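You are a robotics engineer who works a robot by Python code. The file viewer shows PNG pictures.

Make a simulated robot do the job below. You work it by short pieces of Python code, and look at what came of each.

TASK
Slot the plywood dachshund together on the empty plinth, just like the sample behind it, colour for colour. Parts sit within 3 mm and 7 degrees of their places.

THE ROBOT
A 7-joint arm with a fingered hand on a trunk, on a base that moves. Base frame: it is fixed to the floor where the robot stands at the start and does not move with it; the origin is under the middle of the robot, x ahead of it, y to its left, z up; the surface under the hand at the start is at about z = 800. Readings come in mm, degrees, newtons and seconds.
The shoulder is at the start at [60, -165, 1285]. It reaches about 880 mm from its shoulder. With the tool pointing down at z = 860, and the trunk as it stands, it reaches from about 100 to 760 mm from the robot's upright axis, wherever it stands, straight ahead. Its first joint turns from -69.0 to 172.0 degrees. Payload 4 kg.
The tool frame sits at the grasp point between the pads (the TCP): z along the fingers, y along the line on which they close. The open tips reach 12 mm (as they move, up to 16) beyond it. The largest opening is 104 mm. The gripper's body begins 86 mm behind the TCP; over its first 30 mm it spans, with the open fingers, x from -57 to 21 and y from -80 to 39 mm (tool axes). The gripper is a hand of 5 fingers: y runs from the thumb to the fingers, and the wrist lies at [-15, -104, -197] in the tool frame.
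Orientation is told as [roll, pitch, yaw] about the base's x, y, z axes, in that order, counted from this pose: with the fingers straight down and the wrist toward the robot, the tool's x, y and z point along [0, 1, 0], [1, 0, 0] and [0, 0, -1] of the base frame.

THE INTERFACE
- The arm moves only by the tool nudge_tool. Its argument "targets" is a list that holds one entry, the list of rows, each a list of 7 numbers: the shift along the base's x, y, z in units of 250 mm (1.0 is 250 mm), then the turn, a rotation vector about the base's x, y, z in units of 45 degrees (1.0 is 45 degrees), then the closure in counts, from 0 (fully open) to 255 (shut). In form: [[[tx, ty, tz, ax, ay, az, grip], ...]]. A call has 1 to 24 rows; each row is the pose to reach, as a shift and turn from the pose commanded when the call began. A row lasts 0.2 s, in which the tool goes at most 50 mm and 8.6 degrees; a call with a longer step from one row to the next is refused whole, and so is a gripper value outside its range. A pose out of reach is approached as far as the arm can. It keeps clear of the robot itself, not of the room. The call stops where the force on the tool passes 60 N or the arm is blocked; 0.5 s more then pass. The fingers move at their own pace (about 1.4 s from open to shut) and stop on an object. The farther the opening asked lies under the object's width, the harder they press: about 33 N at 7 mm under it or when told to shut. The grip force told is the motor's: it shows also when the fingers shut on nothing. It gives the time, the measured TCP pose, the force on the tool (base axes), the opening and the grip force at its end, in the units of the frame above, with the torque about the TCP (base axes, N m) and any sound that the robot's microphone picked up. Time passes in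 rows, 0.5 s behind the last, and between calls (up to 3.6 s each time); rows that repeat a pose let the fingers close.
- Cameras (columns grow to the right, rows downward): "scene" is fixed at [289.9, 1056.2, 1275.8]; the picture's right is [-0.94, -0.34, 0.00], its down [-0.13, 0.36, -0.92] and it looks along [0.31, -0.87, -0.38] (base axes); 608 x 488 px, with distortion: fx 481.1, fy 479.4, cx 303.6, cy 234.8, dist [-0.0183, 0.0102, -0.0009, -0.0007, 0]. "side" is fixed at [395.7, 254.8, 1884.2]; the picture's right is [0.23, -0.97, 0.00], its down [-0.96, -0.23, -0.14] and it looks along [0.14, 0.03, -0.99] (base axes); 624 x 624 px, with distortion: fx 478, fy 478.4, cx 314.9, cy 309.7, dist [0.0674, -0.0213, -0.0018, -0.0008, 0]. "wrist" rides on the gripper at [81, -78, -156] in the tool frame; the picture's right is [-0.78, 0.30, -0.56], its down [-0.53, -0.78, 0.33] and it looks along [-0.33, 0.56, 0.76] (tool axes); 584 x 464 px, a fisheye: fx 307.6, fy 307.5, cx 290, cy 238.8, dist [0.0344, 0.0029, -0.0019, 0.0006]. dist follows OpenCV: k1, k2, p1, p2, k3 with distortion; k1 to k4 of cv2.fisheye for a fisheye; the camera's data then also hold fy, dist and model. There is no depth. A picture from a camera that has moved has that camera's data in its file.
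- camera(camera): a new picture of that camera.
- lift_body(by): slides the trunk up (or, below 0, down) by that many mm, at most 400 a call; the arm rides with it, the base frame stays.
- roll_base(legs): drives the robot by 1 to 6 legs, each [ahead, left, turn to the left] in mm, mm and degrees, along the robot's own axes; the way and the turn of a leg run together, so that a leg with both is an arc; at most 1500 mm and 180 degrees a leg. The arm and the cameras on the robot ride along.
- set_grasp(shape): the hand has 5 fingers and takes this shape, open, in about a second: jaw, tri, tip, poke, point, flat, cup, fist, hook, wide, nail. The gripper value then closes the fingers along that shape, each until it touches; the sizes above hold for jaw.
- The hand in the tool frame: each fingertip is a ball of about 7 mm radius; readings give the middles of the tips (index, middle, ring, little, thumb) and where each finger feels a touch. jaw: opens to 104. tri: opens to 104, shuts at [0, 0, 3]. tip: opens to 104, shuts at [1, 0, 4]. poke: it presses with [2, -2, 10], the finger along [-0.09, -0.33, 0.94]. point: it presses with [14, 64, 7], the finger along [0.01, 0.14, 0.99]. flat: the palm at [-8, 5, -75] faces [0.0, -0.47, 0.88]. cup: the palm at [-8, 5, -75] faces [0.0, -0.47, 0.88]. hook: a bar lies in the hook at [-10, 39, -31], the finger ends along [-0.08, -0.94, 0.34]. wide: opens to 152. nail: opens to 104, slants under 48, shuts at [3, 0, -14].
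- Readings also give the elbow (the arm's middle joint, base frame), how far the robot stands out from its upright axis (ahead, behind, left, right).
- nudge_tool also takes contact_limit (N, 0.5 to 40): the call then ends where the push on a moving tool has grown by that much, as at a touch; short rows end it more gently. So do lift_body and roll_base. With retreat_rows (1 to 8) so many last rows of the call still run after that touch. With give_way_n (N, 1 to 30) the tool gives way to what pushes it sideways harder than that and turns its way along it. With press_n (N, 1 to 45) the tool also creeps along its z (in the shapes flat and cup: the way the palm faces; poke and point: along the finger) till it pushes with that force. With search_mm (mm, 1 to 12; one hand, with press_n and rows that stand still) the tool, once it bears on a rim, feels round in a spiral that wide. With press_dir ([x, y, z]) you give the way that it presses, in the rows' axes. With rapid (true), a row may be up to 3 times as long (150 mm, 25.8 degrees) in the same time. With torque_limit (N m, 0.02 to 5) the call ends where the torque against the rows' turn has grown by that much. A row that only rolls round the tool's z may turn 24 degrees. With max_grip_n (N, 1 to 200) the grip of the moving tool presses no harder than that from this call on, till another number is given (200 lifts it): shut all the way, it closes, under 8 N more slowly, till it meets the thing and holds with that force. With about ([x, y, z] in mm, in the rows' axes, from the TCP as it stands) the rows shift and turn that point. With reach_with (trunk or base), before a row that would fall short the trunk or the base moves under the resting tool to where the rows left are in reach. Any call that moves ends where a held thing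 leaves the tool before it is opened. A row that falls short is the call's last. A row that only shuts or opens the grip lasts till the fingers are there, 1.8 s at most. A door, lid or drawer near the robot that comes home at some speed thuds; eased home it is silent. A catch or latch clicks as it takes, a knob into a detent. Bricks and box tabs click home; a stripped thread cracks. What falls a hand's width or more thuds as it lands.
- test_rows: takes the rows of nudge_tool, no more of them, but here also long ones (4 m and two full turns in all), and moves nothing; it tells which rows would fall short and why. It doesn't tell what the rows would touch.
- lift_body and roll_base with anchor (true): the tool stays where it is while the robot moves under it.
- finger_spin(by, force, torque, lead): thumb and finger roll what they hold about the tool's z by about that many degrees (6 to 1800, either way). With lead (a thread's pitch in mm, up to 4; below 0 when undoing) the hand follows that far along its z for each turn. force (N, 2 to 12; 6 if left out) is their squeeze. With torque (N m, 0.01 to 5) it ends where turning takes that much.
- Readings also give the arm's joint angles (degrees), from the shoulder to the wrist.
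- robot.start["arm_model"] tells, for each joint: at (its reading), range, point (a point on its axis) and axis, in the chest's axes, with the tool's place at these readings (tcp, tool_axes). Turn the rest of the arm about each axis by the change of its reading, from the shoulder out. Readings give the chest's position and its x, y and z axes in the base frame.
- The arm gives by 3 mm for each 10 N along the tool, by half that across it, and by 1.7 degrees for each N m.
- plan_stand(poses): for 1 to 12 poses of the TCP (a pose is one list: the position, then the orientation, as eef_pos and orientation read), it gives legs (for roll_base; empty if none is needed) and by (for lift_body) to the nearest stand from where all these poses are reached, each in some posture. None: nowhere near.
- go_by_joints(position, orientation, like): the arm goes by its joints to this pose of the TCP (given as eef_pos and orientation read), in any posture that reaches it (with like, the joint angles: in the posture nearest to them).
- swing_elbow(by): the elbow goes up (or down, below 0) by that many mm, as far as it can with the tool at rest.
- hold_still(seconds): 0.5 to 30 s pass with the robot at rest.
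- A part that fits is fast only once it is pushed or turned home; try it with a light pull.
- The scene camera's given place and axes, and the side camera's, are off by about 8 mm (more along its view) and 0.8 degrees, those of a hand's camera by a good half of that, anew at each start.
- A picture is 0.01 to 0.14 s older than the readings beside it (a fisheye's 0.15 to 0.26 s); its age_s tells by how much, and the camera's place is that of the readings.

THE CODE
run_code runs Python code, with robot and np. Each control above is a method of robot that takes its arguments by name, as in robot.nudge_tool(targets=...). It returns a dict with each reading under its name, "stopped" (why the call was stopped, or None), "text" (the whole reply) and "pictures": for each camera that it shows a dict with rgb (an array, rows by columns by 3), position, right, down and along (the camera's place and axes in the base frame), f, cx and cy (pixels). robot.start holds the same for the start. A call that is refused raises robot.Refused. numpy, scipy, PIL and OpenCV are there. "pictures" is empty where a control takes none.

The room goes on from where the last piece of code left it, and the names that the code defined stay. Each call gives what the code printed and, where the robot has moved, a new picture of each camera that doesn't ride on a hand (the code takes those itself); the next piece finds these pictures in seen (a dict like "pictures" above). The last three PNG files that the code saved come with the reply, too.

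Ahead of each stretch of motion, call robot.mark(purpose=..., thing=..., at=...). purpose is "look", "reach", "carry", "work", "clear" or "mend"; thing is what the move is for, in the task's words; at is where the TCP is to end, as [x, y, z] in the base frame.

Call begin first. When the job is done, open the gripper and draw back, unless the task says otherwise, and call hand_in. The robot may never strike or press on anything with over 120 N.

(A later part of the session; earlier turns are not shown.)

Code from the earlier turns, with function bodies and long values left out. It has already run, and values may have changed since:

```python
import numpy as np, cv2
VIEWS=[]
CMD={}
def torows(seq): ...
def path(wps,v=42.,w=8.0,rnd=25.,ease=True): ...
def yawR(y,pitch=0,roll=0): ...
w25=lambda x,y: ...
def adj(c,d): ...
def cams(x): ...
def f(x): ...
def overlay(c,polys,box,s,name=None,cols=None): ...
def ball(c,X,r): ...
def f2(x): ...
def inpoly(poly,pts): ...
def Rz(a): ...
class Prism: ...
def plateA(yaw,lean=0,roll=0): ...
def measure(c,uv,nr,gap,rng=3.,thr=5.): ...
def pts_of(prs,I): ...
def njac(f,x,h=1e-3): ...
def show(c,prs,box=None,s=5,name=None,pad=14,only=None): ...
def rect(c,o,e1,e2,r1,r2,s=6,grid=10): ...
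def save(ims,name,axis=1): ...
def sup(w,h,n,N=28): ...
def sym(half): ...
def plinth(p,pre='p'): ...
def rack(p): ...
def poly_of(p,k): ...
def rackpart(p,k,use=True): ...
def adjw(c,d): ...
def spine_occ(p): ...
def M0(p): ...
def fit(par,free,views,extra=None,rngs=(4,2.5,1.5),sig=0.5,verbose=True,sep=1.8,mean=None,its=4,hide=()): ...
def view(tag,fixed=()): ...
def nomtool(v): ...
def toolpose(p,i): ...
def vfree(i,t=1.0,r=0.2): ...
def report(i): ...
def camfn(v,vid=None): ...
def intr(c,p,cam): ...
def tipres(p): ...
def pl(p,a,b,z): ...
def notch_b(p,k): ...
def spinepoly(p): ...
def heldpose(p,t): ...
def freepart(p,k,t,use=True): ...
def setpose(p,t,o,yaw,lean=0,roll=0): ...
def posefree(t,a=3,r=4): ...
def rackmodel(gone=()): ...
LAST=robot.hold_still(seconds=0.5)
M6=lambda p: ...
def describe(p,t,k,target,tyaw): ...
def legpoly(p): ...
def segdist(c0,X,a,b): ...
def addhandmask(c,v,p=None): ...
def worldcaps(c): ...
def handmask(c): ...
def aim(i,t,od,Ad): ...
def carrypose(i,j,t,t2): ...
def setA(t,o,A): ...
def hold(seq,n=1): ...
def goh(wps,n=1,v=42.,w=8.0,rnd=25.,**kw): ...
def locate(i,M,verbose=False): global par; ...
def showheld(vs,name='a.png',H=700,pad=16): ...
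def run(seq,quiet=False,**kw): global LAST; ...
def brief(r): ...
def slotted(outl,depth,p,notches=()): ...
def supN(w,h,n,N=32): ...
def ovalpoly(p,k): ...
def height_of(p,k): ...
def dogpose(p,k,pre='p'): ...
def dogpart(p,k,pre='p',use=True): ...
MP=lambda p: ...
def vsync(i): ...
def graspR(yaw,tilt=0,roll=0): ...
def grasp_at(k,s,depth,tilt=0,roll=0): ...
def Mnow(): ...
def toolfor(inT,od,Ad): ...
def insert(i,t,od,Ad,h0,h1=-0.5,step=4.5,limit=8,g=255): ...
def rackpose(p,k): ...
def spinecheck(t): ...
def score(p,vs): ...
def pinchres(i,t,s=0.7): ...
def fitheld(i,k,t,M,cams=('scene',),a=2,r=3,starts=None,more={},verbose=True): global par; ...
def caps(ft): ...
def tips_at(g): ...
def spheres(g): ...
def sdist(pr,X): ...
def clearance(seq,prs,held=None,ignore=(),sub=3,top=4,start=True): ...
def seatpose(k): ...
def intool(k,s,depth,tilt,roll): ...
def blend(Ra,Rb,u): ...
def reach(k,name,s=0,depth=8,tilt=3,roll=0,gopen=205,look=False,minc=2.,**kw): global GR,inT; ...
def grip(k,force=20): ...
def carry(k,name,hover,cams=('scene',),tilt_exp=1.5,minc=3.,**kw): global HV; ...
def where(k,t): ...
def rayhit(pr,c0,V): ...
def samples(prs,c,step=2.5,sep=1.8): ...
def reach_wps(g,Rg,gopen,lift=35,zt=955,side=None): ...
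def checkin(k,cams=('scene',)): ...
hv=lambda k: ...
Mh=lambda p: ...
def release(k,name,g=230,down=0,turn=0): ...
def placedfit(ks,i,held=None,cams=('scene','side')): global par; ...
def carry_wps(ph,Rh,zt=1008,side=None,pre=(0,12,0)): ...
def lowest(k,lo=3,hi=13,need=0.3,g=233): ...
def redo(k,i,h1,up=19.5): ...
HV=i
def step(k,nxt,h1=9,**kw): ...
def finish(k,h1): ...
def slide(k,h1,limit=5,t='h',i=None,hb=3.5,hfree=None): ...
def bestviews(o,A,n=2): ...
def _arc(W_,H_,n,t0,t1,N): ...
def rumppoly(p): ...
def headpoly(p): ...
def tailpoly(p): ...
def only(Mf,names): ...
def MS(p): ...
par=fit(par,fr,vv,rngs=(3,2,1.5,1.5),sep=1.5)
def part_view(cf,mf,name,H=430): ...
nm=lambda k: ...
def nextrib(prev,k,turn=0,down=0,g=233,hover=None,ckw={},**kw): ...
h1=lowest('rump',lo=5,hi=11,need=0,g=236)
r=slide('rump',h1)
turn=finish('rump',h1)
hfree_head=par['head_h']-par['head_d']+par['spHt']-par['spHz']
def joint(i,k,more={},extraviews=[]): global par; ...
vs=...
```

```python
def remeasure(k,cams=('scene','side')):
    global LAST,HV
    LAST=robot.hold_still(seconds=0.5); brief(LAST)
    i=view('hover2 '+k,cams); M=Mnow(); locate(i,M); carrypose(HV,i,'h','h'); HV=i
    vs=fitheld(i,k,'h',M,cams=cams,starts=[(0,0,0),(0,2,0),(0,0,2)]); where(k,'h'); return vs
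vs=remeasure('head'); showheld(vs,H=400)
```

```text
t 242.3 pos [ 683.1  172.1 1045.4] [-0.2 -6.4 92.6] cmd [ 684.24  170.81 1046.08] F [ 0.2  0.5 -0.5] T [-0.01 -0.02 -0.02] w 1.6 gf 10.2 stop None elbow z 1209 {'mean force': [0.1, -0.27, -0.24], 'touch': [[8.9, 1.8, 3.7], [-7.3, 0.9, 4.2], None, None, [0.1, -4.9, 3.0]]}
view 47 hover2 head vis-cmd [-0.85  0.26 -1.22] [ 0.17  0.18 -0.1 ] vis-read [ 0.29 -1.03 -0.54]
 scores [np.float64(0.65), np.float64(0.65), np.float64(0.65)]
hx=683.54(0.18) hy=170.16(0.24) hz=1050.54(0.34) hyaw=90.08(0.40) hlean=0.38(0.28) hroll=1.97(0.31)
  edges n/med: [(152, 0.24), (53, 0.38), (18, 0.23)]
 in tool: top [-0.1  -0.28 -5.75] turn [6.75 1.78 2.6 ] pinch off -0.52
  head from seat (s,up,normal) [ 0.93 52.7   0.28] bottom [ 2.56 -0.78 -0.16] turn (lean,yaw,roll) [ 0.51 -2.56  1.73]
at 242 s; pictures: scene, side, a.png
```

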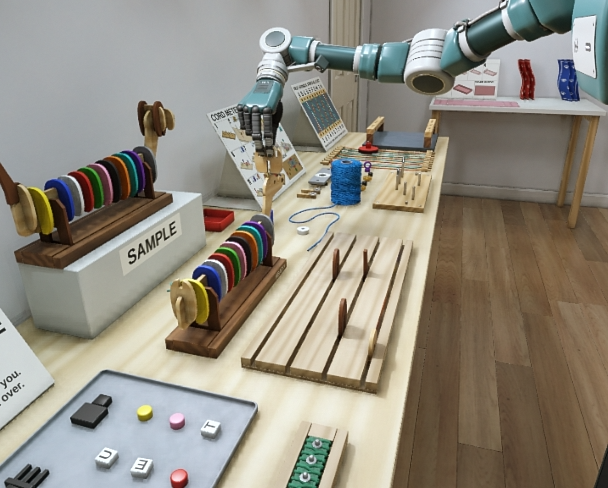

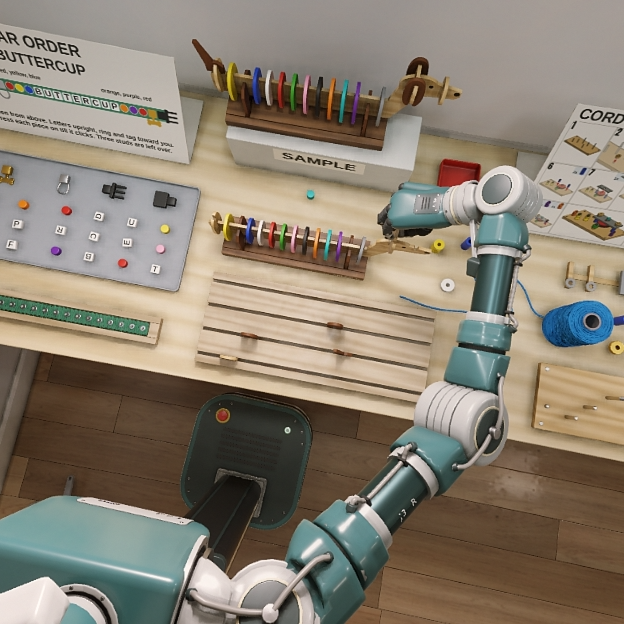

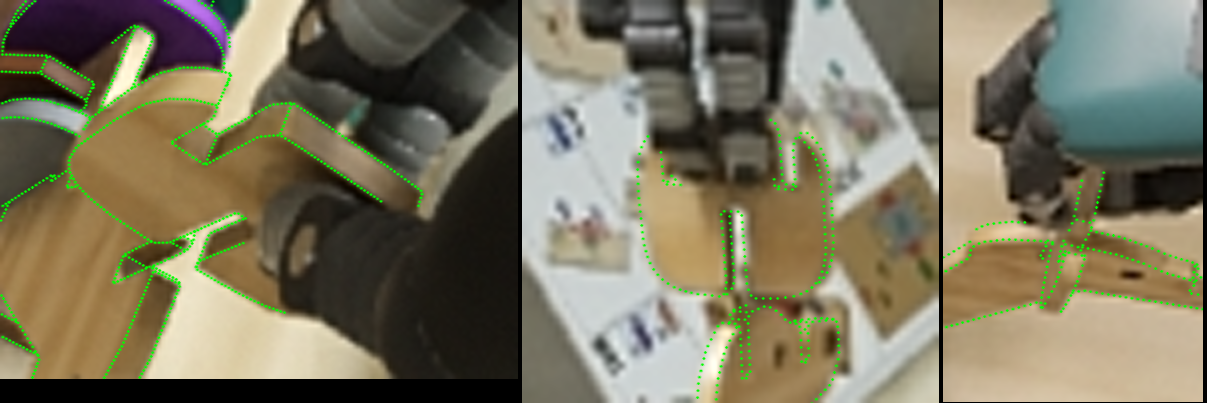

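```python
h1=lowest('head',lo=6,hi=12,need=1.2,g=233)
r=slide('head',h1,hfree=hfree_head); assert not r['stopped']
turn=finish('head',h1)
hfree_sn=par['snout_h']-par['snout_d']+par['spSt']+1-par['spSz']
release('head',nm('head'),g=230,turn=turn)
reach('snout','snout plate in the rack',depth=8,tilt=5,gopen=208,lift=28,zt=1030,side=(-55,30,0),minc=3.5)
grip('snout',force=10)
def carry_snout(ph,Rh):
    g,Rg=CMD['p'].copy(),CMD['R'].copy()
    return [(g+[0,0,40],Rg,255),(g+[8,-25,95],blend(Rg,Rh,.06),255),(ph+[-70,-5,14],blend(Rg,Rh,.95),255),(ph+[-12,-3,12],Rh,255),(ph,Rh,255)]
_cw=carry_wps; carry_wps=carry_snout
try: vs=carry('snout','snout plate to its notch',hover=hfree_sn+7,cams=('scene','side'))
finally: carry_wps=_cw
print(LAST['fingertips']); showheld(vs,H=480)
placedfit(['head'],HV,'snout');
```

```text
h1 12.0 1.3
 clear [('spine', (1.2, 'th3', 0)), ('grey', (76.9, 'idx3', 1)), ('purple', (104.5, 'idx3', 1))]
t 245.1 pos [ 683.8  169.9 1005. ] [-1.9 -7.2 95.3] cmd [ 684.94  170.9  1005.38] F [0.1 0.8 0. ] T [-0.02  0.   -0.03] w 1.1 gf 10.1 stop None elbow z 1200 {'touch': [[9.3, 1.0, 3.9], [-7.3, -0.2, 2.6], None, None, [-0.2, -4.8, 3.3]]}
 height over seat (cmd) 12.0
view 48 in head vis-cmd [-0.35 -0.41  3.47] [ 0.23 -0.05 -0.05] vis-read [0.46 0.7  3.36]
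 scores [np.float64(0.55)]
 in tool: top [-0.62 -0.81 -5.33] turn [4.89 2.89 2.59] pinch off -0.55
  head from seat (s,up,normal) [-0.5  15.74 -0.87] bottom [  0.64 -37.72   1.04] turn (lean,yaw,roll) [-2.05  0.17  1.22]
t 246.4 pos [ 683.7  170.4 1005.2] [-1.9 -7.2 95.4] cmd [ 684.61  171.   1004.89] F [-0.3  0.2  0.5] T [-0.03  0.    0.01] w 9.3 gf 0.1 stop None elbow z 1200 {'mean force': [-0.02, 0.31, 0.19]}
reach rows 16 [('snout', (6.1, 'th3', 13)), ('earB', (9.5, 'mid1', 13)), ('rack', (13.7, 'th3', 13)), ('head', (33.1, 'th3', 0))]
t 250.7 pos [395.6 447.4 847. ] [-0.2 -5.   2.6] cmd [397.2  448.8  846.34] F [-0.1  0.8 -0.5] T [ 0.   -0.01  0.01] w 17.8 gf 0.0 stop None elbow z 1020 {}
t 252.2 pos [395.9 447.4 847.5] [-0.2 -5.1  2.6] cmd [397.2  448.8  846.34] F [-0.7 -0.9  0.1] T [0.   0.02 0.01] w 0.4 gf 9.8 stop None elbow z 1020 {'mean force': [0.15, 0.22, 0.26], 'touch': [[9.3, 3.3, 3.0], [-9.1, 1.8, 3.9], None, None, [-0.4, -2.8, 4.3]]}
carry rows 16 [('spine', (5.8, 'HELD', 15)), ('earB', (16.0, 'mid1', 0)), ('rack', (21.3, 'th3', 0)), ('head', (35.9, 'mid2', 15))]
t 257.1 pos [ 686.4  117.2 1021.3] [ 0.2 -5.1 92.8] cmd [ 686.84  118.78 1022.35] F [-0.4 -0.4  0.1] T [ 0.01 -0.01  0.02] w 0.0 gf 10.0 stop None elbow z 1230 {'mean force': [-0.09, -0.22, 0.01], 'touch': [[9.4, 3.6, 2.5], [-8.4, 1.5, 4.2], None, None, [-1.4, -4.1, 4.4]]}
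view 49 hover snout vis-cmd [ 1.26 -0.35 -1.8 ] [0.17 0.11 0.12] vis-read [ 1.7   1.23 -0.75]
 scores [np.float64(0.66), np.float64(0.65), np.float64(0.64), np.float64(0.63), np.float64(0.61)]
hx=687.51(0.56) hy=117.91(0.38) hz=1024.40(0.60) hyaw=90.89(0.86) hlean=-0.62(0.44) hroll=1.37(0.87)
  edges n/med: [(83, 0.16), (24, 0.47), (7, 0.22)]
 in tool: top [ 0.64 -0.15 -3.88] turn [4.42 0.86 1.94] pinch off 0.29
  snout from seat (s,up,normal) [-0.73 41.62 -0.32] bottom [ 0.15 -4.11  0.07] turn (lean,yaw,roll) [-0.47 -1.76  1.11]
[[9.0, 7.0, 3.7], [-8.8, 6.7, 5.1], [-24.5, -4.2, -64.9], [-36.8, -6.1, -71.5], [0.1, -8.6, 3.4]]
  head from seat (s,up,normal) [-0.32  0.36  0.84] bottom [  0.24 -53.15   0.41] turn (lean,yaw,roll) [0.45 1.01 0.6 ]
at 257 s; pictures: scene, side, a.png
```

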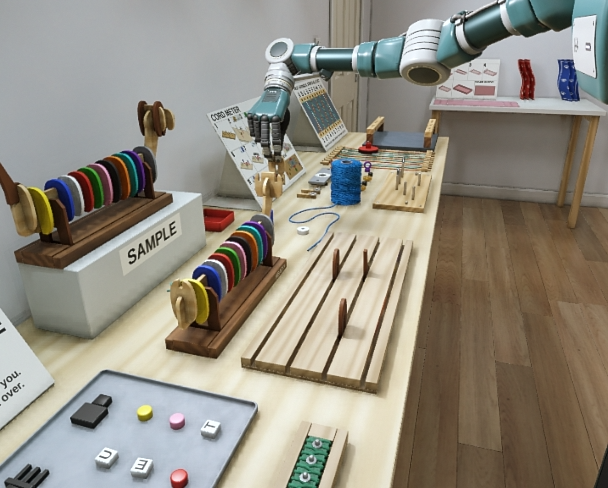

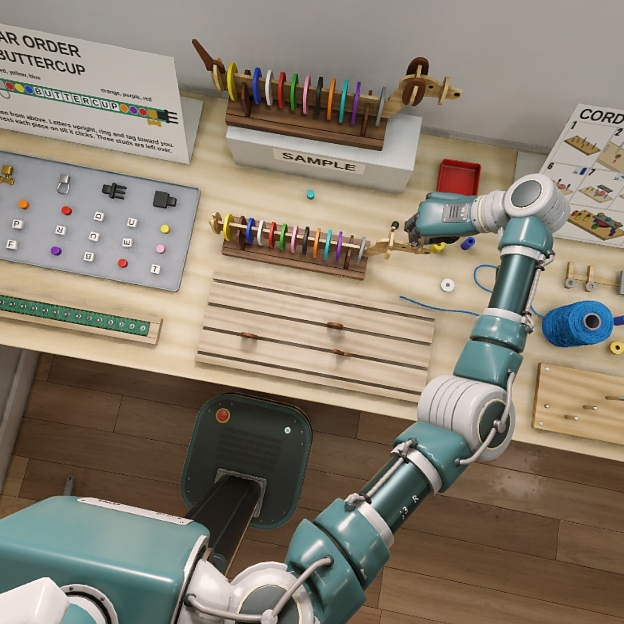

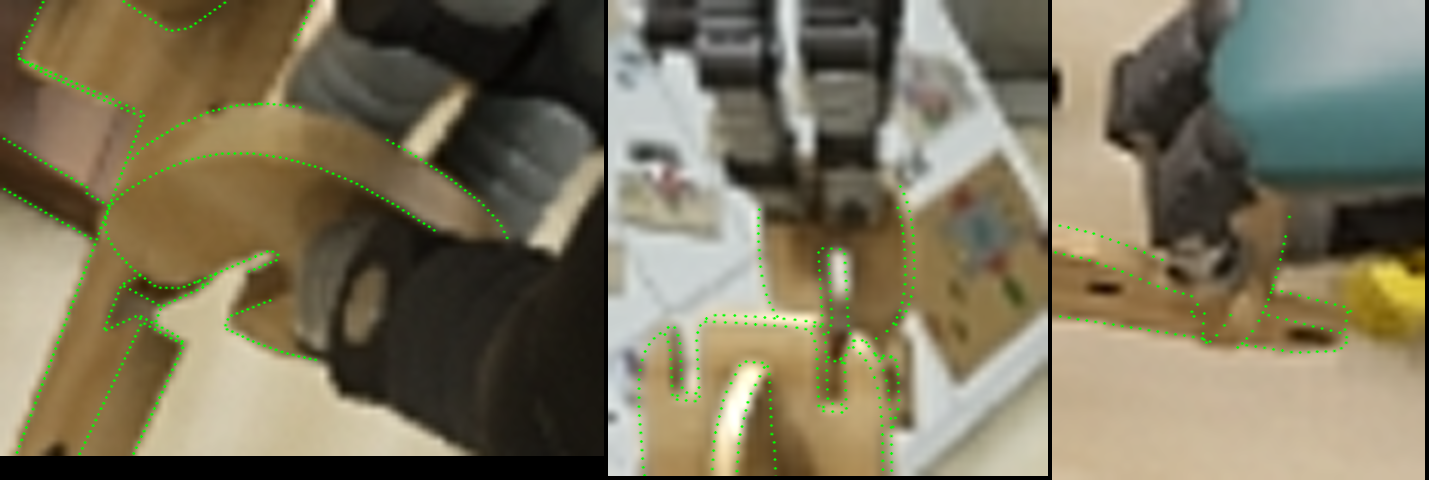

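```python
_seat=seatpose; FAREAR='earB'
def seatpose(k):
    p=par; T=np.array([[0,0,1],[0,1,0],[-1,0,0.]]).T
    if k.startswith('ear'):
        o,A=heldpose(p,'Phead'); o=o+A@[(-1 if k==FAREAR else 1)*p['head_e'],p['ear_d']-p['head_en'],0]
        return o,plateA((p['Pheadyaw']-90+p['pyaw'])/2)
    if k=='tail':
        o,A=heldpose(p,'Prump'); return o+A@[0,p['tail_d']-p['rump_en'],0],plateA((p['Prumpyaw']-90+p['pyaw'])/2)
    return _seat(k)
vs=remeasure('snout')
h1=lowest('snout',lo=5,hi=8,need=0.3,g=236)
r=slide('snout',h1,hfree=hfree_sn); assert not r['stopped']
turn=finish('snout',h1)
hfree_e=par['ear_h']-par['ear_d']+par['head_en']; print(seatpose('earA')[0],seatpose('earB')[0],hfree_e)
release('snout',nm('snout'),g=233,turn=turn)
reach('earA','near ear in the rack',depth=9.5,tilt=4,lift=32,zt=1025,side=(-55,5,0),minc=3.5)
grip('earA',force=10)
vs=carry('earA','near ear to its notch',hover=hfree_e+7,cams=('scene','side'),pre=(0,0,0)); print(LAST['fingertips']); showheld(vs,H=480)
placedfit(['snout','head'],HV,'earA'); where('earA','h')
```

```text
t 257.6 pos [ 686.5  117.1 1021.5] [ 0.2 -5.1 92.8] cmd [ 686.84  118.78 1022.35] F [-0.1 -0.3  0. ] T [-0.02  0.   -0.02] w 0.0 gf 10.1 stop None elbow z 1230 {'mean force': [-0.07, -0.13, -0.12], 'touch': [[9.0, 2.8, 2.9], [-9.6, 2.5, 3.7], None, None, [-1.7, -3.2, 3.5]]}
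view 50 hover2 snout vis-cmd [ 0.9  -0.86 -0.73] [0.16 0.1  0.08] vis-read [1.24 0.83 0.12]
 scores [np.float64(0.64), np.float64(0.64), np.float64(0.63)]
hx=687.46(0.57) hy=117.55(0.37) hz=1025.22(0.60) hyaw=90.55(0.86) hlean=-0.70(0.41) hroll=1.63(0.90)
  edges n/med: [(80, 0.19), (23, 0.46), (8, 0.16)]
 in tool: top [ 0.32 -0.04 -3.62] turn [4.35 1.12 2.25] pinch off 0.15
  snout from seat (s,up,normal) [-0.66 42.44 -0.67] bottom [ 0.43 -3.29 -0.21] turn (lean,yaw,roll) [-0.55 -2.11  1.37]
 h1 8.0 0.4
 clear [('spine', (0.3, 'idx3', 1)), ('head', (13.0, 'mid2', 1)), ('grey', (95.8, 'mid2', 1))]
t 260.2 pos [685.5 117.8 987.9] [-1.3 -4.5 95.1] cmd [686.69 119.14 987.92] F [ 0.  -0.2 -0.5] T [-0.02  0.02  0.01] w 1.1 gf 9.9 stop None elbow z 1220 {'touch': [[8.9, 1.7, 3.2], [-8.7, 2.0, 4.3], None, None, [-0.8, -4.4, 3.3]]}
 height over seat (cmd) 8.0
view 51 in snout vis-cmd [-0.11  0.06  0.73] [ 0.14 -0.18  0.11] vis-read [1.44 1.06 0.46]
 scores [np.float64(0.69)]
 in tool: top [-0.25 -0.   -4.04] turn [ 4.36  2.93 -0.18] pinch off -0.12
  snout from seat (s,up,normal) [-0.53  9.61  0.22] bottom [  0.82 -36.11   0.36] turn (lean,yaw,roll) [-0.21  2.52  1.69]
[ 666.6   169.82 1007.25] [ 702.72  172.13 1006.71] 63.16968695407571
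t 262.3 pos [686.9 117.2 989.5] [-1.3 -4.5 93.1] cmd [687.05 118.8  987.63] F [ 0.3 -0.3  0.3] T [0.01 0.02 0.  ] w 7.9 gf 0.0 stop None elbow z 1215 {'mean force': [-0.21, 0.2, 0.1]}
reach rows 16 [('earA', (6.7, 'th3', 12)), ('tail', (14.5, 'th2', 13)), ('head', (32.0, 'mid3', 2)), ('spine', (32.5, 'mid3', 0))]
t 266.5 pos [516.7 238.8 871.8] [ 0.  -3.9  2.5] cmd [516.26 237.63 871.05] F [ 0.1  0.1 -0.5] T [ 0.03  0.   -0.02] w 18.4 gf 0.2 stop None elbow z 1120 {}
t 268.0 pos [516.6 238.8 871.8] [ 0.  -4.   2.4] cmd [516.26 237.63 871.05] F [-0.4 -0.1 -1.2] T [-0.01 -0.04  0.  ] w 0.5 gf 10.3 stop None elbow z 1120 {'mean force': [0.11, -0.26, 0.02], 'touch': [[9.3, 2.2, 2.3], [-7.7, 1.8, 4.2], None, None, [0.5, -3.1, 2.7]]}
carry rows 9 [('head', (6.6, 'HELD', 8)), ('spine', (18.6, 'HELD', 8)), ('tail', (25.9, 'th2', 0)), ('rack', (45.9, 'th3', 0))]
t 271.2 pos [ 666.9  166.9 1072. ] [ 0.  -4.   2.8] cmd [ 667.1   169.54 1070.96] F [ 1.  -0.1 -0.6] T [-0.01 -0.01 -0.01] w 0.0 gf 10.1 stop None elbow z 1180 {'mean force': [0.09, -0.17, 0.08], 'touch': [[9.0, 2.9, 3.1], [-7.9, 1.5, 3.8], None, None, [0.4, -3.1, 4.5]]}
view 52 hover earA vis-cmd [ 1.25 -1.14  0.57] [ 0.06  0.02 -0.1 ] vis-read [ 1.46  1.5  -0.47]
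 scores [np.float64(0.67), np.float64(0.67), np.float64(0.66), np.float64(0.66), np.float64(0.66)]
hx=668.41(0.42) hy=167.11(0.58) hz=1076.07(0.71) hyaw=0.69(0.74) hlean=0.61(0.29) hroll=2.46(0.69)
  edges n/med: [(98, 0.3), (45, 0.22), (3, 0.24)]
 in tool: top [-1.29  0.31 -4.53] turn [4.55 2.33 2.34] pinch off 0.11
  earA from seat (s,up,normal) [-2.8  68.82  1.67] bottom [ 0.31 -3.07  1.02] turn (lean,yaw,roll) [ 0.56 -2.35  2.47]
[[8.8, 8.3, 4.5], [-8.4, 7.2, 4.7], [-25.0, -4.9, -65.2], [-37.1, -5.8, -70.0], [0.1, -8.9, 2.6]]
  snout from seat (s,up,normal) [-0.01 -0.51 -0.39] bottom [  0.07 -46.25  -0.39] turn (lean,yaw,roll) [ 0.01 -1.24  0.1 ]
  head from seat (s,up,normal) [-0.47 -1.2  -0.01] bottom [ -0.12 -54.71  -0.11] turn (lean,yaw,roll) [ 0.11 -0.08  0.37]
  earA from seat (s,up,normal) [-2.23 70.45  1.59] bottom [ 0.87 -1.44  0.91] turn (lean,yaw,roll) [ 0.57 -1.81  2.46]
at 271 s; pictures: scene, side, a.png
```

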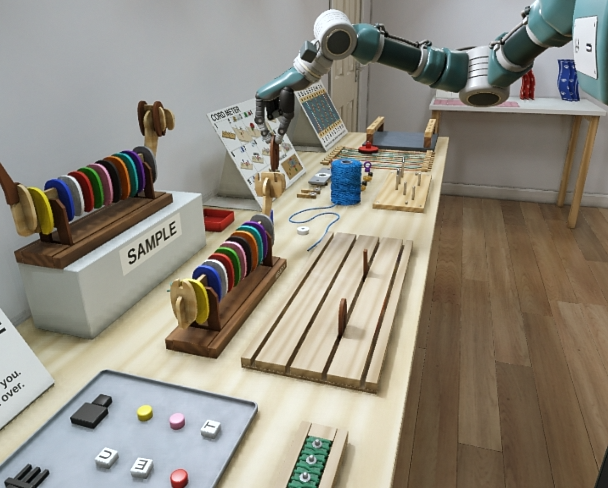

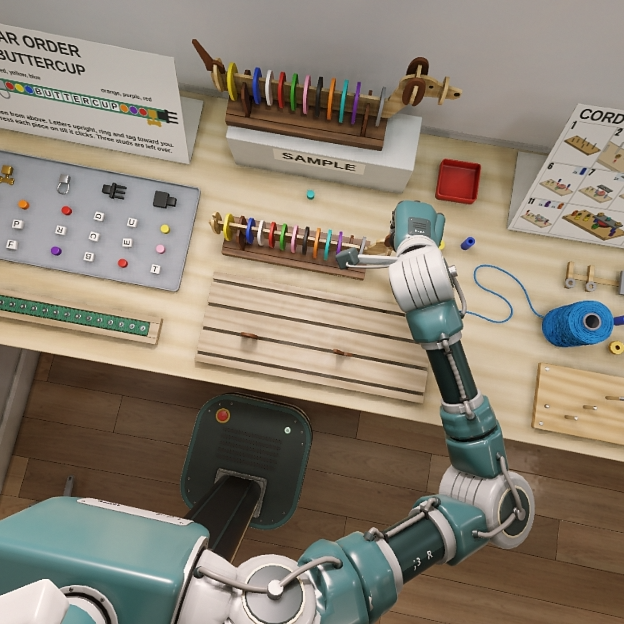

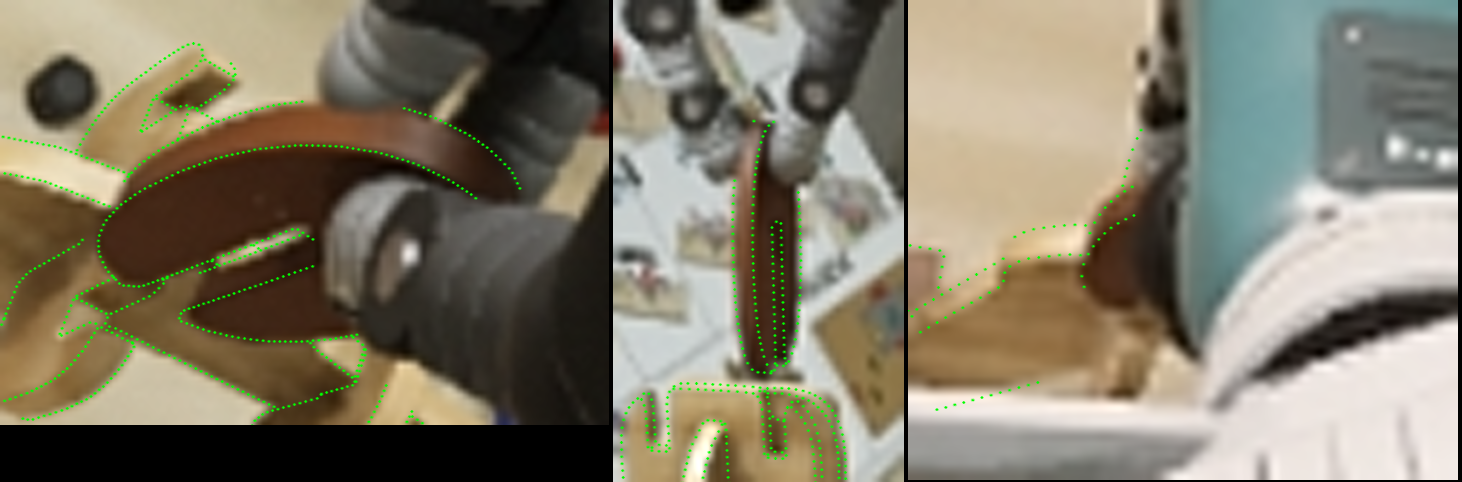

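```python
h1=lowest('earA',lo=5,hi=12,need=0.5,g=235)
r=slide('earA',h1,hfree=hfree_e); assert not r['stopped']
turn=finish('earA',h1)
release('earA',nm('earA'),g=231,turn=turn)
reach('earB','far ear in the rack',depth=9.5,tilt=4,lift=28,zt=1035,side=(-45,30,0),minc=3.5)
grip('earB',force=10)
def carry_ear(ph,Rh):
    g,Rg=CMD['p'].copy(),CMD['R'].copy()
    return [(g+[0,0,40],Rg,255),(g+[12,-15,100],Rg,255),(ph+[-70,50,22],Rh,255),(ph+[-8,5,20],Rh,255),(ph,Rh,255)]
carry_wps=carry_ear
try: vs=carry('earB','far ear to its notch',hover=hfree_e+7,cams=('scene','side'))
finally: carry_wps=_cw
print(LAST['fingertips']); showheld(vs,H=480)
placedfit(['earA','head'],HV,'earB'); where('earB','h')
```

```text
h1 6.0 0.6
 clear [('head', (0.6, 'mid3', 1)), ('spine', (6.2, 'mid3', 1)), ('snout', (39.2, 'mid3', 0))]
t 275.0 pos [ 665.9  170.1 1008.8] [-2.5 -4.5  5.1] cmd [ 666.25  171.   1006.46] F [-0.5 -0.3  1. ] T [0.   0.05 0.01] w 0.0 gf 10.3 stop None elbow z 1159 {'touch': [[8.5, 3.2, 3.7], [-8.3, 3.7, 4.9], None, None, [-0.3, -2.9, 2.9]]}
 height over seat (cmd) 6.0
view 53 in earA vis-cmd [-1.52  0.84  4.03] [0.18 0.   0.15] vis-read [-0.67  1.28  1.92]
 scores [np.float64(0.67)]
 in tool: top [-1.68  0.37 -4.35] turn [4.36 2.72 3.08] pinch off -0.02
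  earA from seat (s,up,normal) [ 0.67  9.53 -1.31] bottom [  1.36 -62.42  -1.07] turn (lean,yaw,roll) [-0.19 -0.46  0.55]
t 276.2 pos [ 665.8  170.3 1008.8] [-2.4 -4.6  5.2] cmd [ 666.75  170.54 1006.69] F [ 0.2 -1.1  0.6] T [ 0.03  0.   -0.02] w 7.1 gf 0.1 stop None elbow z 1159 {'mean force': [-0.12, -0.31, 0.16]}
reach rows 12 [('earB', (6.7, 'th3', 8)), ('earA', (32.0, 'mid3', 0)), ('rack', (38.7, 'th3', 9)), ('head', (41.0, 'mid3', 0))]
t 279.0 pos [449.7 416.2 872.4] [ 0.2 -4.   2.8] cmd [453.72 415.15 871.05] F [-0.1  1.   0.2] T [0.03 0.07 0.  ] w 19.9 gf 0.1 stop None elbow z 1044 {}
t 281.3 pos [451.1 416.  872.1] [ 0.  -3.9  2.9] cmd [453.72 415.15 871.05] F [0.4 0.4 1.5] T [0.02 0.   0.03] w 2.5 gf 10.0 stop None elbow z 1044 {'mean force': [0.2, -0.03, 0.33], 'touch': [[7.8, 2.3, 3.9], [-8.4, 1.0, 3.7], None, None, [-0.6, -3.8, 0.9]]}
carry rows 13 [('head', (6.6, 'HELD', 12)), ('spine', (18.0, 'HELD', 12)), ('earA', (18.0, 'HELD', 11)), ('snout', (45.5, 'HELD', 12))]
t 285.0 pos [ 702.4  171.5 1070. ] [ 0.2 -3.9  2.8] cmd [ 703.39  170.62 1068.94] F [ 1.  -0.6 -0.1] T [ 0.01  0.02 -0.02] w 2.6 gf 10.0 stop None elbow z 1162 {'mean force': [0.21, 0.19, -0.05], 'touch': [[8.0, 1.0, 2.9], [-8.5, 0.9, 3.8], None, None, [-0.8, -3.6, 3.1]]}
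view 54 hover earB vis-cmd [-0.56  1.57  0.17] [0.1  0.23 0.28] vis-read [ 0.43  0.69 -0.89]
 scores [np.float64(0.7), np.float64(0.7), np.float64(0.69), np.float64(0.69), np.float64(0.69)]
hx=701.17(0.42) hy=170.41(0.59) hz=1073.61(0.73) hyaw=3.51(0.67) hlean=0.77(0.31) hroll=1.51(0.68)
  edges n/med: [(100, 0.32), (42, 0.2)]
 in tool: top [-1.69 -1.44 -4.6 ] turn [ 4.55  1.43 -0.68] pinch off 0.36
  earB from seat (s,up,normal) [-0.41 68.38 -1.73] bottom [ 1.47 -3.55 -2.73] turn (lean,yaw,roll) [0.78 1.01 1.51]
[[7.7, 5.8, 3.3], [-8.4, 5.6, 3.4], [-24.9, -4.7, -65.9], [-37.4, -5.7, -70.3], [-0.8, -9.8, 1.5]]
  earA from seat (s,up,normal) [-0.06 -1.08 -0.29] bottom [  0.39 -73.03   0.19] turn (lean,yaw,roll) [-0.38 -0.42  0.36]
  head from seat (s,up,normal) [-0.17 -0.4  -0.2 ] bottom [  0.13 -53.9    0.17] turn (lean,yaw,roll) [-0.39 -1.17  0.33]
  earB from seat (s,up,normal) [ 0.19 67.56 -1.43] bottom [ 2.06 -4.36 -2.45] turn (lean,yaw,roll) [0.79 1.55 1.5 ]
at 285 s; pictures: scene, side, a.png
```

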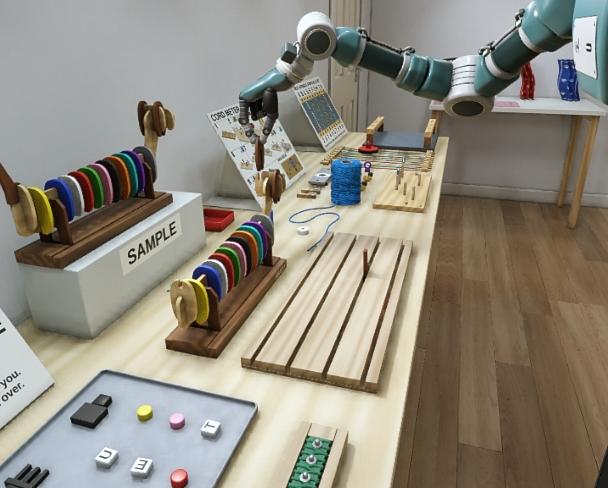

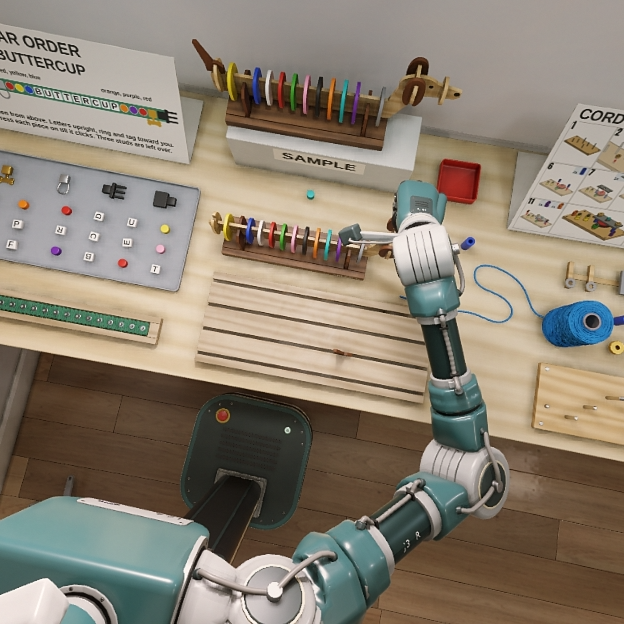

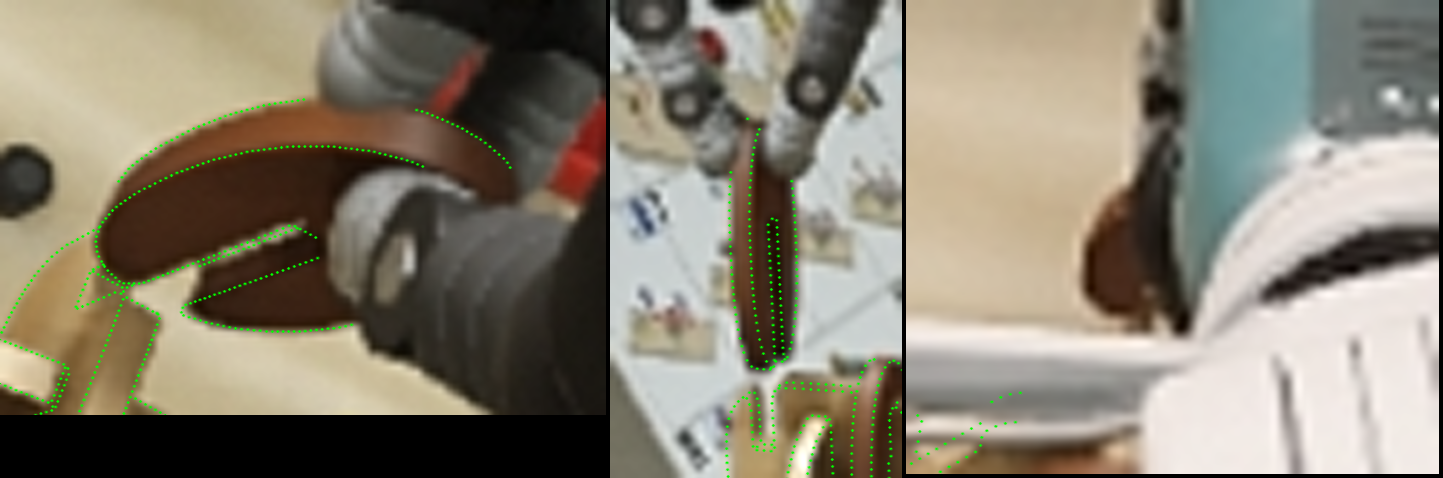

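```python
h1=lowest('earB',lo=5,hi=12,need=0.5,g=235)
r=slide('earB',h1,hfree=hfree_e); assert not r['stopped']
turn=finish('earB',h1)
release('earB',nm('earB'),g=231,turn=turn)
TS,TH=16.5,11.5   # pinch on the shaft, from the shoulder's top over the slot
g,Rg,inT=intool('tail',TS,-TH,2,0); print(g)
p0,R=CMD['p'].copy(),CMD['R'].copy()
wps=[(p0+[0,0,32],R,231),(p0+[-70,8,40],blend(R,Rg,.3),220),(g+[20,-2,115],Rg,200),(g+[0,0,65],Rg,200)]
print(clearance(path(wps)[1:],Mnow()(par),start=False))
robot.mark(purpose='reach',thing='tail in the rack',at=g.tolist())
r=goh(wps,n=0); assert not r['stopped']
LAST=robot.set_grasp(shape='tip'); CMD['g']=0; print(LAST['fingertips'],LAST['width'])
r=goh([(g+[0,0,35],Rg,150),(g,Rg,200)],n=4,v=16); print(r['fingertips'])
i=view('at tail',('scene','side')); M=Mnow(); locate(i,M)
placedfit(['earA','earB','head','snout'],i)
c=camfn(VIEWS[i],i)(par); show(c,M(par),box=(150,170,380,400),s=4,name='a.png');
```

```text
h1 10.0 1.3
 clear [('head', (1.3, 'th3', 1)), ('spine', (10.1, 'th3', 1)), ('earA', (12.1, 'th3', 1))]
t 288.4 pos [ 703.6  170.6 1013.5] [-1.6 -4.5  1.4] cmd [ 704.94  171.02 1011.36] F [ 0.2 -0.1  1.2] T [0.03 0.02 0.  ] w 2.0 gf 9.8 stop None elbow z 1145 {'touch': [[8.9, 2.8, 3.5], [-8.6, 0.4, 3.7], None, None, [0.3, -5.5, 4.1]]}
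 height over seat (cmd) 10.0
view 55 in earB vis-cmd [-1.41  0.38  4.74] [-0.08  0.31  0.4 ] vis-read [-0.29  1.43  2.67]
 scores [np.float64(0.69)]
 in tool: top [-2.73 -1.03 -3.86] turn [4.01 2.22 2.14] pinch off -0.18
  earB from seat (s,up,normal) [-0.87 13.97 -0.6 ] bottom [  0.02 -57.98   0.06] turn (lean,yaw,roll) [-0.5  -2.66  0.72]
t 290.1 pos [ 703.8  171.  1013.6] [-1.4 -4.6  3.2] cmd [ 704.72  171.65 1011.43] F [0.9 0.  2.1] T [ 0.01  0.   -0.03] w 8.5 gf 0.0 stop None elbow z 1149 {'mean force': [-0.19, 0.27, 2.04], 'touch': [None, None, None, None, [2.9, -15.2, 11.5]]}
[462.22 216.25 846.86]
[('tail', (25.1, 'th3', 7)), ('earA', (30.8, 'th3', 0)), ('earB', (34.4, 'mid3', 0)), ('head', (38.8, 'mid3', 0))]
t 293.3 pos [461.9 215.  911.6] [-0.1 -2.3  2.5] cmd [462.22 216.25 911.86] F [ 0.4 -0.5  0.2] T [0.   0.04 0.03] w 23.3 gf 0.1 stop None elbow z 1152 {}
[[1.0, 58.1, 3.1], [-8.5, -3.9, -44.4], [-25.2, -6.1, -55.7], [-36.8, -7.9, -62.1], [0.0, -57.9, 1.6]] 98.2
t 296.5 pos [460.6 215.7 847.4] [-0.1 -2.3  2.5] cmd [462.22 216.25 846.86] F [-0.4  1.1  0. ] T [0.01 0.   0.01] w 23.4 gf 0.1 stop None elbow z 1129 {'mean force': [0.07, -0.18, -0.19]}
[[0.3, 17.3, 4.2], [-9.0, -3.5, -47.3], [-25.6, -7.2, -55.4], [-36.6, -7.3, -62.2], [-0.5, -19.0, 2.6]]
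view 56 at tail vis-cmd [-0.93 -0.48  0.03] [ 0.05 -0.25  0.2 ] vis-read [ 0.69  0.07 -0.51]
  earA from seat (s,up,normal) [ 0.37  0.8  -0.15] bottom [  0.68 -71.16  -0.87] turn (lean,yaw,roll) [ 0.58 -2.57  0.23]
  earB from seat (s,up,normal) [ 0.13  0.55 -0.18] bottom [  0.19 -71.4   -1.23] turn (lean,yaw,roll) [ 0.84 -2.64  0.03]
  head from seat (s,up,normal) [-0.1  -0.67 -0.02] bottom [  0.39 -54.18   0.24] turn (lean,yaw,roll) [-0.25 -4.22  0.54]
  snout from seat (s,up,normal) [0.36 0.96 0.28] bottom [  0.65 -44.78   0.08] turn (lean,yaw,roll) [0.25 0.13 0.36]
at 297 s; pictures: scene, side, a.png
```

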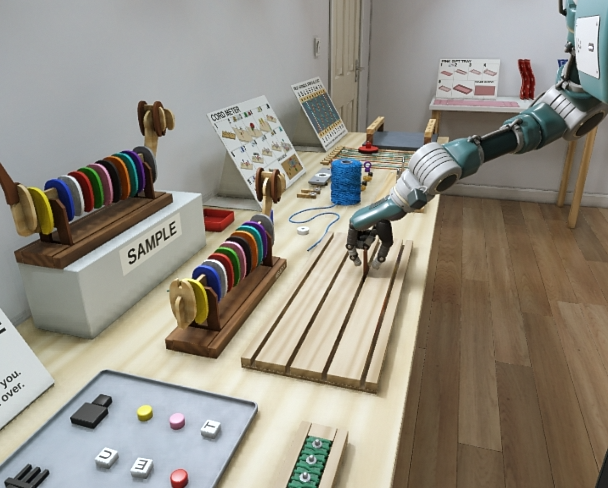

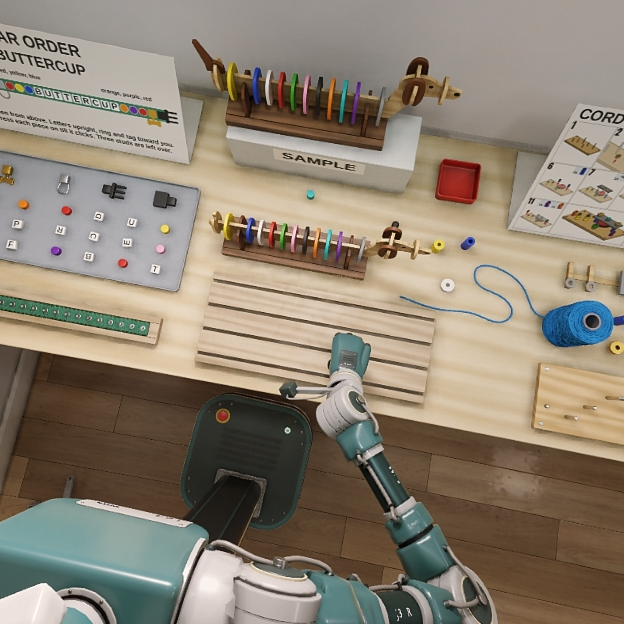

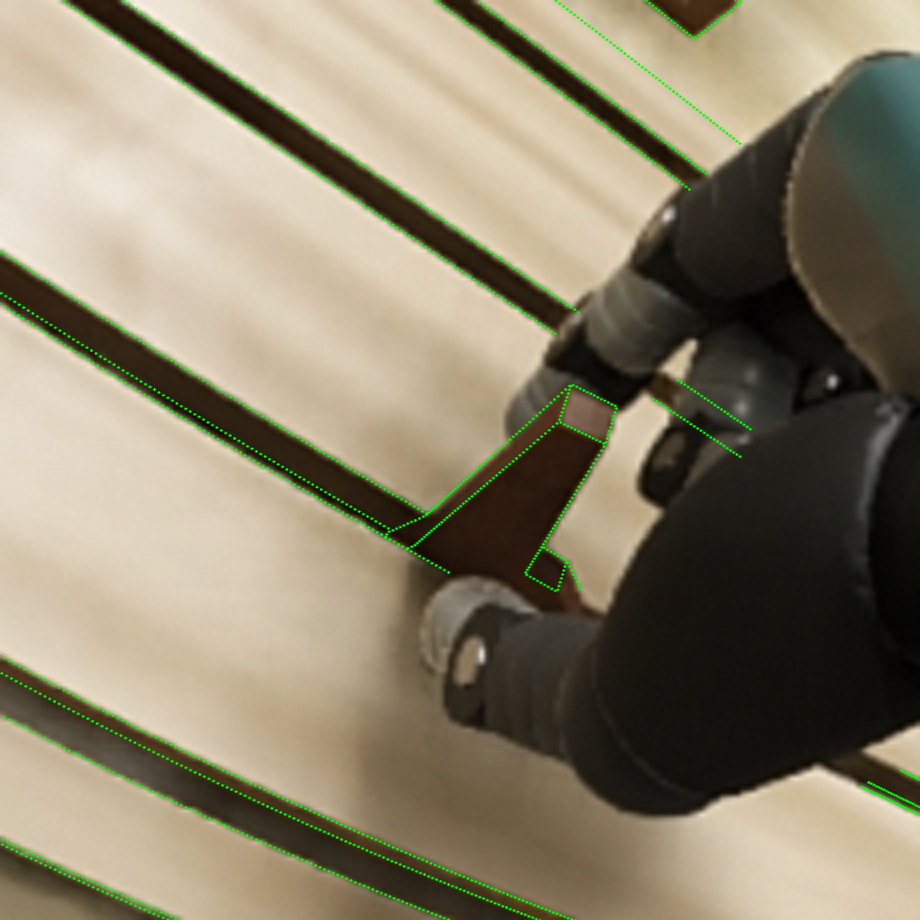

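```python
def tips_at(g):
    w=max(102.2-0.39*g,3.0) if g<250 else 1.; y=(w+14)/2
    return [[.5,y-.5,4],[-9,-3.5,-47],[-25,-7,-57],[-36,-8,-63],[0,-y-.7,2.5]]
def caps(ft):
    ft=np.array(ft,float); out=[]; A=np.array
    for j in range(4):
        t=ft[j]
        if t[2]>-30:
            d=t[1]-6.3
            if j==0: dip=A([t[0]*.8+1.8,13.7+.85*d,-10]); pip=A([t[0]*.5+5.5,22.2+.8*d,-34]); k=A([11,24,-78.])
            else: dip=A([t[0]-.5,19.5+.8*d,-7.5]); pip=A([t[0]-1.5,36.5+.55*d,-29.5]); k=A([t[0]-3,28,-78.])
            out+=[(t+[0,0,1],dip,7.7),(dip,pip,8.7),(pip,k,10.5)]
        else:
            z=(0,-40.,-48.,-55.)[j]
            out+=[(A([t[0]-3,22,z]),A([t[0],-3,z]),9.5),(A([t[0]-3,22,z]),A([t[0]-5,22,-80.]),10)]
            if j==1: out.append(out[-1])
    t=ft[4]; d=t[1]+8; ip=A([0,-18.5+.9*d,-17]); m=A([0,-28+.5*d,-50])
    out+=[(t+[0,0,1],ip,8.3),(ip,m,10.5),(m+[0,0,-8],A([2,-26,-88.]),16)]
    for x in(3,-18,-39): out+=[(A([x,18,-90.]),A([x*.7-5,-62,-128.]),20)]
    out+=[(A([-15,-72,-150.]),A([-15,-104,-197.]),48),(A([81,-78,-156.]),A([88,-90,-172.]),24)]
    return out
vsync(i); GR=(g,Rg)
grip('tail',force=7); print(LAST['fingertips'])
hfree_t=par['tail_h']-par['tail_d']+par['rump_en']
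def carry_tail(ph,Rh):
    g,Rg=CMD['p'].copy(),CMD['R'].copy()
    return [(g+[0,0,35],Rg,255),(g+[15,35,95],Rg,255),(ph+[-45,-5,22],Rh,255),(ph+[-6,0,16],Rh,255),(ph,Rh,255)]
carry_wps=carry_tail
try: vs=carry('tail','tail to the rump notch',hover=hfree_t+8,cams=('scene','side'))
finally: carry_wps=_cw
print(LAST['fingertips']); placedfit(['rump','yellow'],HV,'tail'); where('tail','h'); showheld(vs,H=560)
```

```text
t 298.4 pos [460.6 215.7 846.8] [-0.2 -1.7  2.1] cmd [462.22 216.25 846.86] F [ 0.5  0.8 -0.9] T [ 0.    0.02 -0.03] w 4.8 gf 7.8 stop None elbow z 1126 {'touch': [[1.6, 3.6, 3.9], None, None, None, [-0.2, -2.7, 2.0]]}
[[1.0, 6.7, 4.4], [-9.0, -4.5, -50.4], [-25.2, -7.4, -59.3], [-36.4, -6.9, -64.6], [-0.3, -8.7, 2.6]]
carry rows 13 [('rump', (6.8, 'HELD', 12)), ('yellow', (18.6, 'HELD', 12)), ('rack', (22.1, 'idx3', 0)), ('spine', (29.9, 'HELD', 12))]
t 301.7 pos [667.5 548.5 986.7] [-0.2 -1.6  2.1] cmd [666.98 547.49 984.11] F [-0.6  1.2  0.4] T [ 0.   -0.02  0.01] w 3.4 gf 7.2 stop None elbow z 1103 {'mean force': [0.01, -0.12, 0.43], 'touch': [[1.3, 1.9, 3.9], None, None, None, [-0.6, -3.8, 3.0]]}
view 57 hover tail vis-cmd [-2.18  1.55  2.28] [-0.13 -0.16  0.09] vis-read [-2.7   0.54 -0.3 ]
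 scores [np.float64(0.48), np.float64(0.44), np.float64(0.43), np.float64(0.42), np.float64(0.37)]
hx=667.93(0.38) hy=532.64(0.34) hz=971.68(0.67) hyaw=7.87(0.96) hlean=0.56(0.37) hroll=2.40(0.36)
  edges n/med: [(86, 0.28), (65, 0.58), (8, 0.35)]
 in tool: top [-16.49   1.87  14.84] turn [ 2.82  2.61 -5.38] pinch off -1.61
  tail from seat (s,up,normal) [ 1.32 33.85  0.93] bottom [2.42 7.08 0.56] turn (lean,yaw,roll) [0.67 5.5  2.38]
[[1.0, 6.7, 4.4], [-7.8, -1.9, -57.7], [-24.5, -4.3, -66.5], [-37.0, -5.3, -70.0], [0.3, -9.2, 2.7]]
  rump from seat (s,up,normal) [-0.32  0.02 -0.1 ] bottom [ -0.89 -71.5   -0.09] turn (lean,yaw,roll) [-0.    0.63 -0.46]
  yellow from seat (s,up,normal) [-0.06 -0.35 -0.16] bottom [ -0.47 -76.57   0.  ] turn (lean,yaw,roll) [-0.12 -0.76 -0.31]
  tail from seat (s,up,normal) [ 1.68 33.84  0.42] bottom [2.78 7.08 0.06] turn (lean,yaw,roll) [0.66 5.01 2.38]
at 302 s; pictures: scene, side, a.png
```

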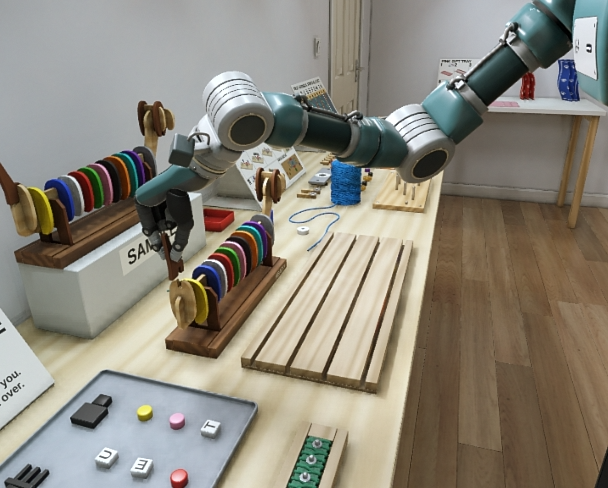

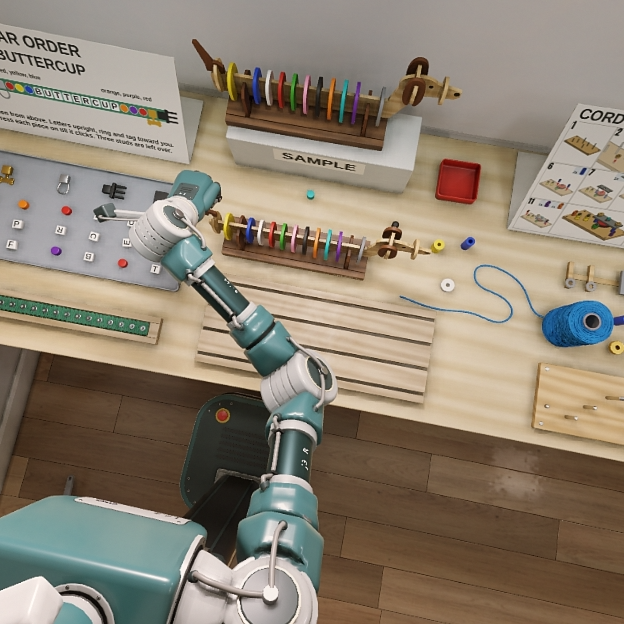

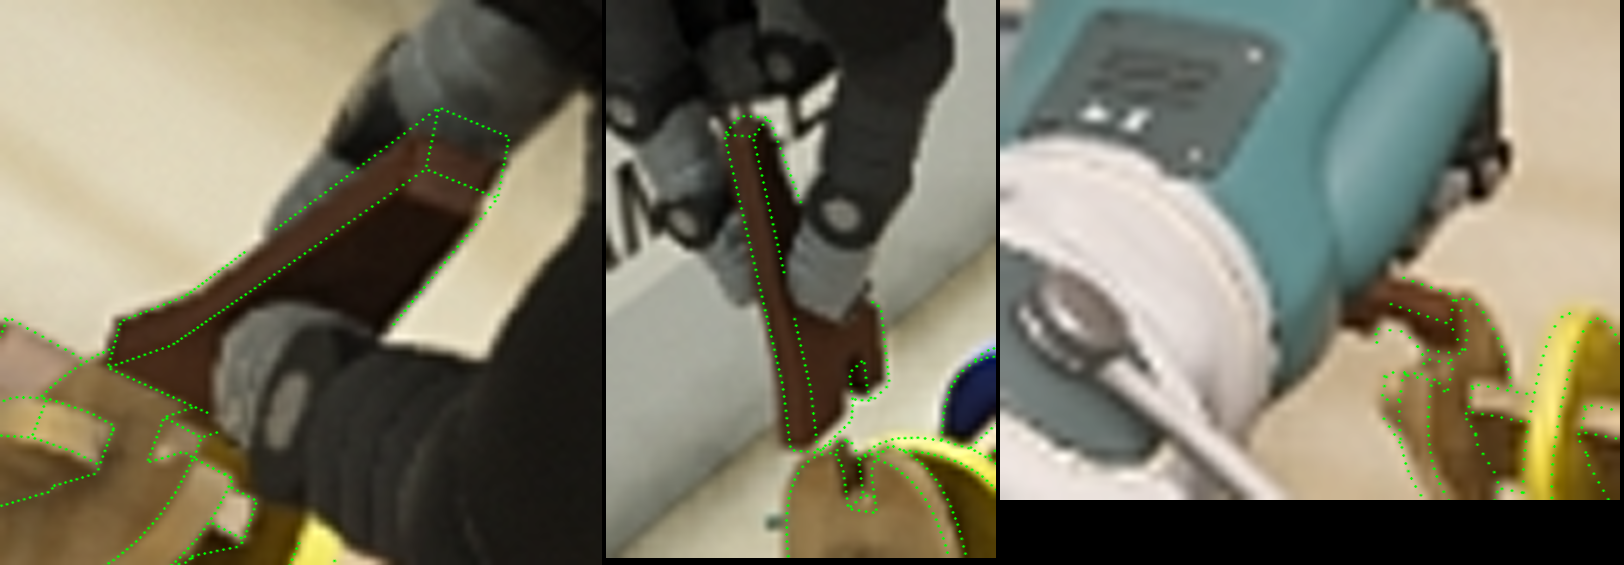

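```python
LAST=robot.hold_still(seconds=0.5); brief(LAST)
HV=i=view('hover2 tail',('scene','side')); M=Mnow(); locate(i,M)
t,R=toolpose(par,i); setA('h',t+R@inT[0],R@inT[1])
vs=fitheld(i,'tail','h',M,cams=('scene','side'),starts=[(y,l,ro) for y in(-4,0,4) for l in(-3,0,3) for ro in(-2,2)]); where('tail','h')
placedfit(['rump'],HV,'tail'); where('tail','h'); showheld(vs,H=560)
```

```text
t 302.2 pos [667.3 548.4 986.7] [-0.2 -1.7  2.1] cmd [666.98 547.49 984.11] F [ 0.1 -0.2 -0.3] T [-0.01 -0.01 -0.01] w 3.7 gf 6.7 stop None elbow z 1096 {'mean force': [-0.58, -0.06, 0.03], 'touch': [[1.8, 1.1, 3.5], None, None, None, [1.7, -4.9, 1.9]]}
view 58 hover2 tail vis-cmd [-1.42  1.04  1.88] [-0.06 -0.11  0.01] vis-read [-1.74  0.13 -0.71]
 scores [np.float64(0.51), np.float64(0.51), np.float64(0.51), np.float64(0.51), np.float64(0.51), np.float64(0.49), np.float64(0.49), np.float64(0.48), np.float64(0.48), np.float64(0.47), np.float64(0.46), np.float64(0.45), np.float64(0.45), np.float64(0.45), np.float64(0.45), np.float64(0.44), np.float64(0.44), np.float64(0.44)]
hx=667.97(0.36) hy=531.96(0.32) hz=971.14(0.63) hyaw=5.63(0.88) hlean=0.47(0.38) hroll=2.49(0.34)
  edges n/med: [(85, 0.35), (65, 0.63), (9, 0.22)]
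 in tool: top [-16.64   1.17  14.92] turn [ 2.65  2.6  -3.22] pinch off -1.14
  tail from seat (s,up,normal) [ 1.   33.3   0.43] bottom [2.16 6.54 0.15] turn (lean,yaw,roll) [0.53 2.77 2.48]
  rump from seat (s,up,normal) [-0.53  0.08 -0.23] bottom [ -1.01 -71.43   0.05] turn (lean,yaw,roll) [-0.22  0.41 -0.38]
  tail from seat (s,up,normal) [ 1.14 33.24  0.21] bottom [ 2.3   6.47 -0.07] turn (lean,yaw,roll) [0.53 2.88 2.48]
at 302 s; pictures: scene, side, a.png
```

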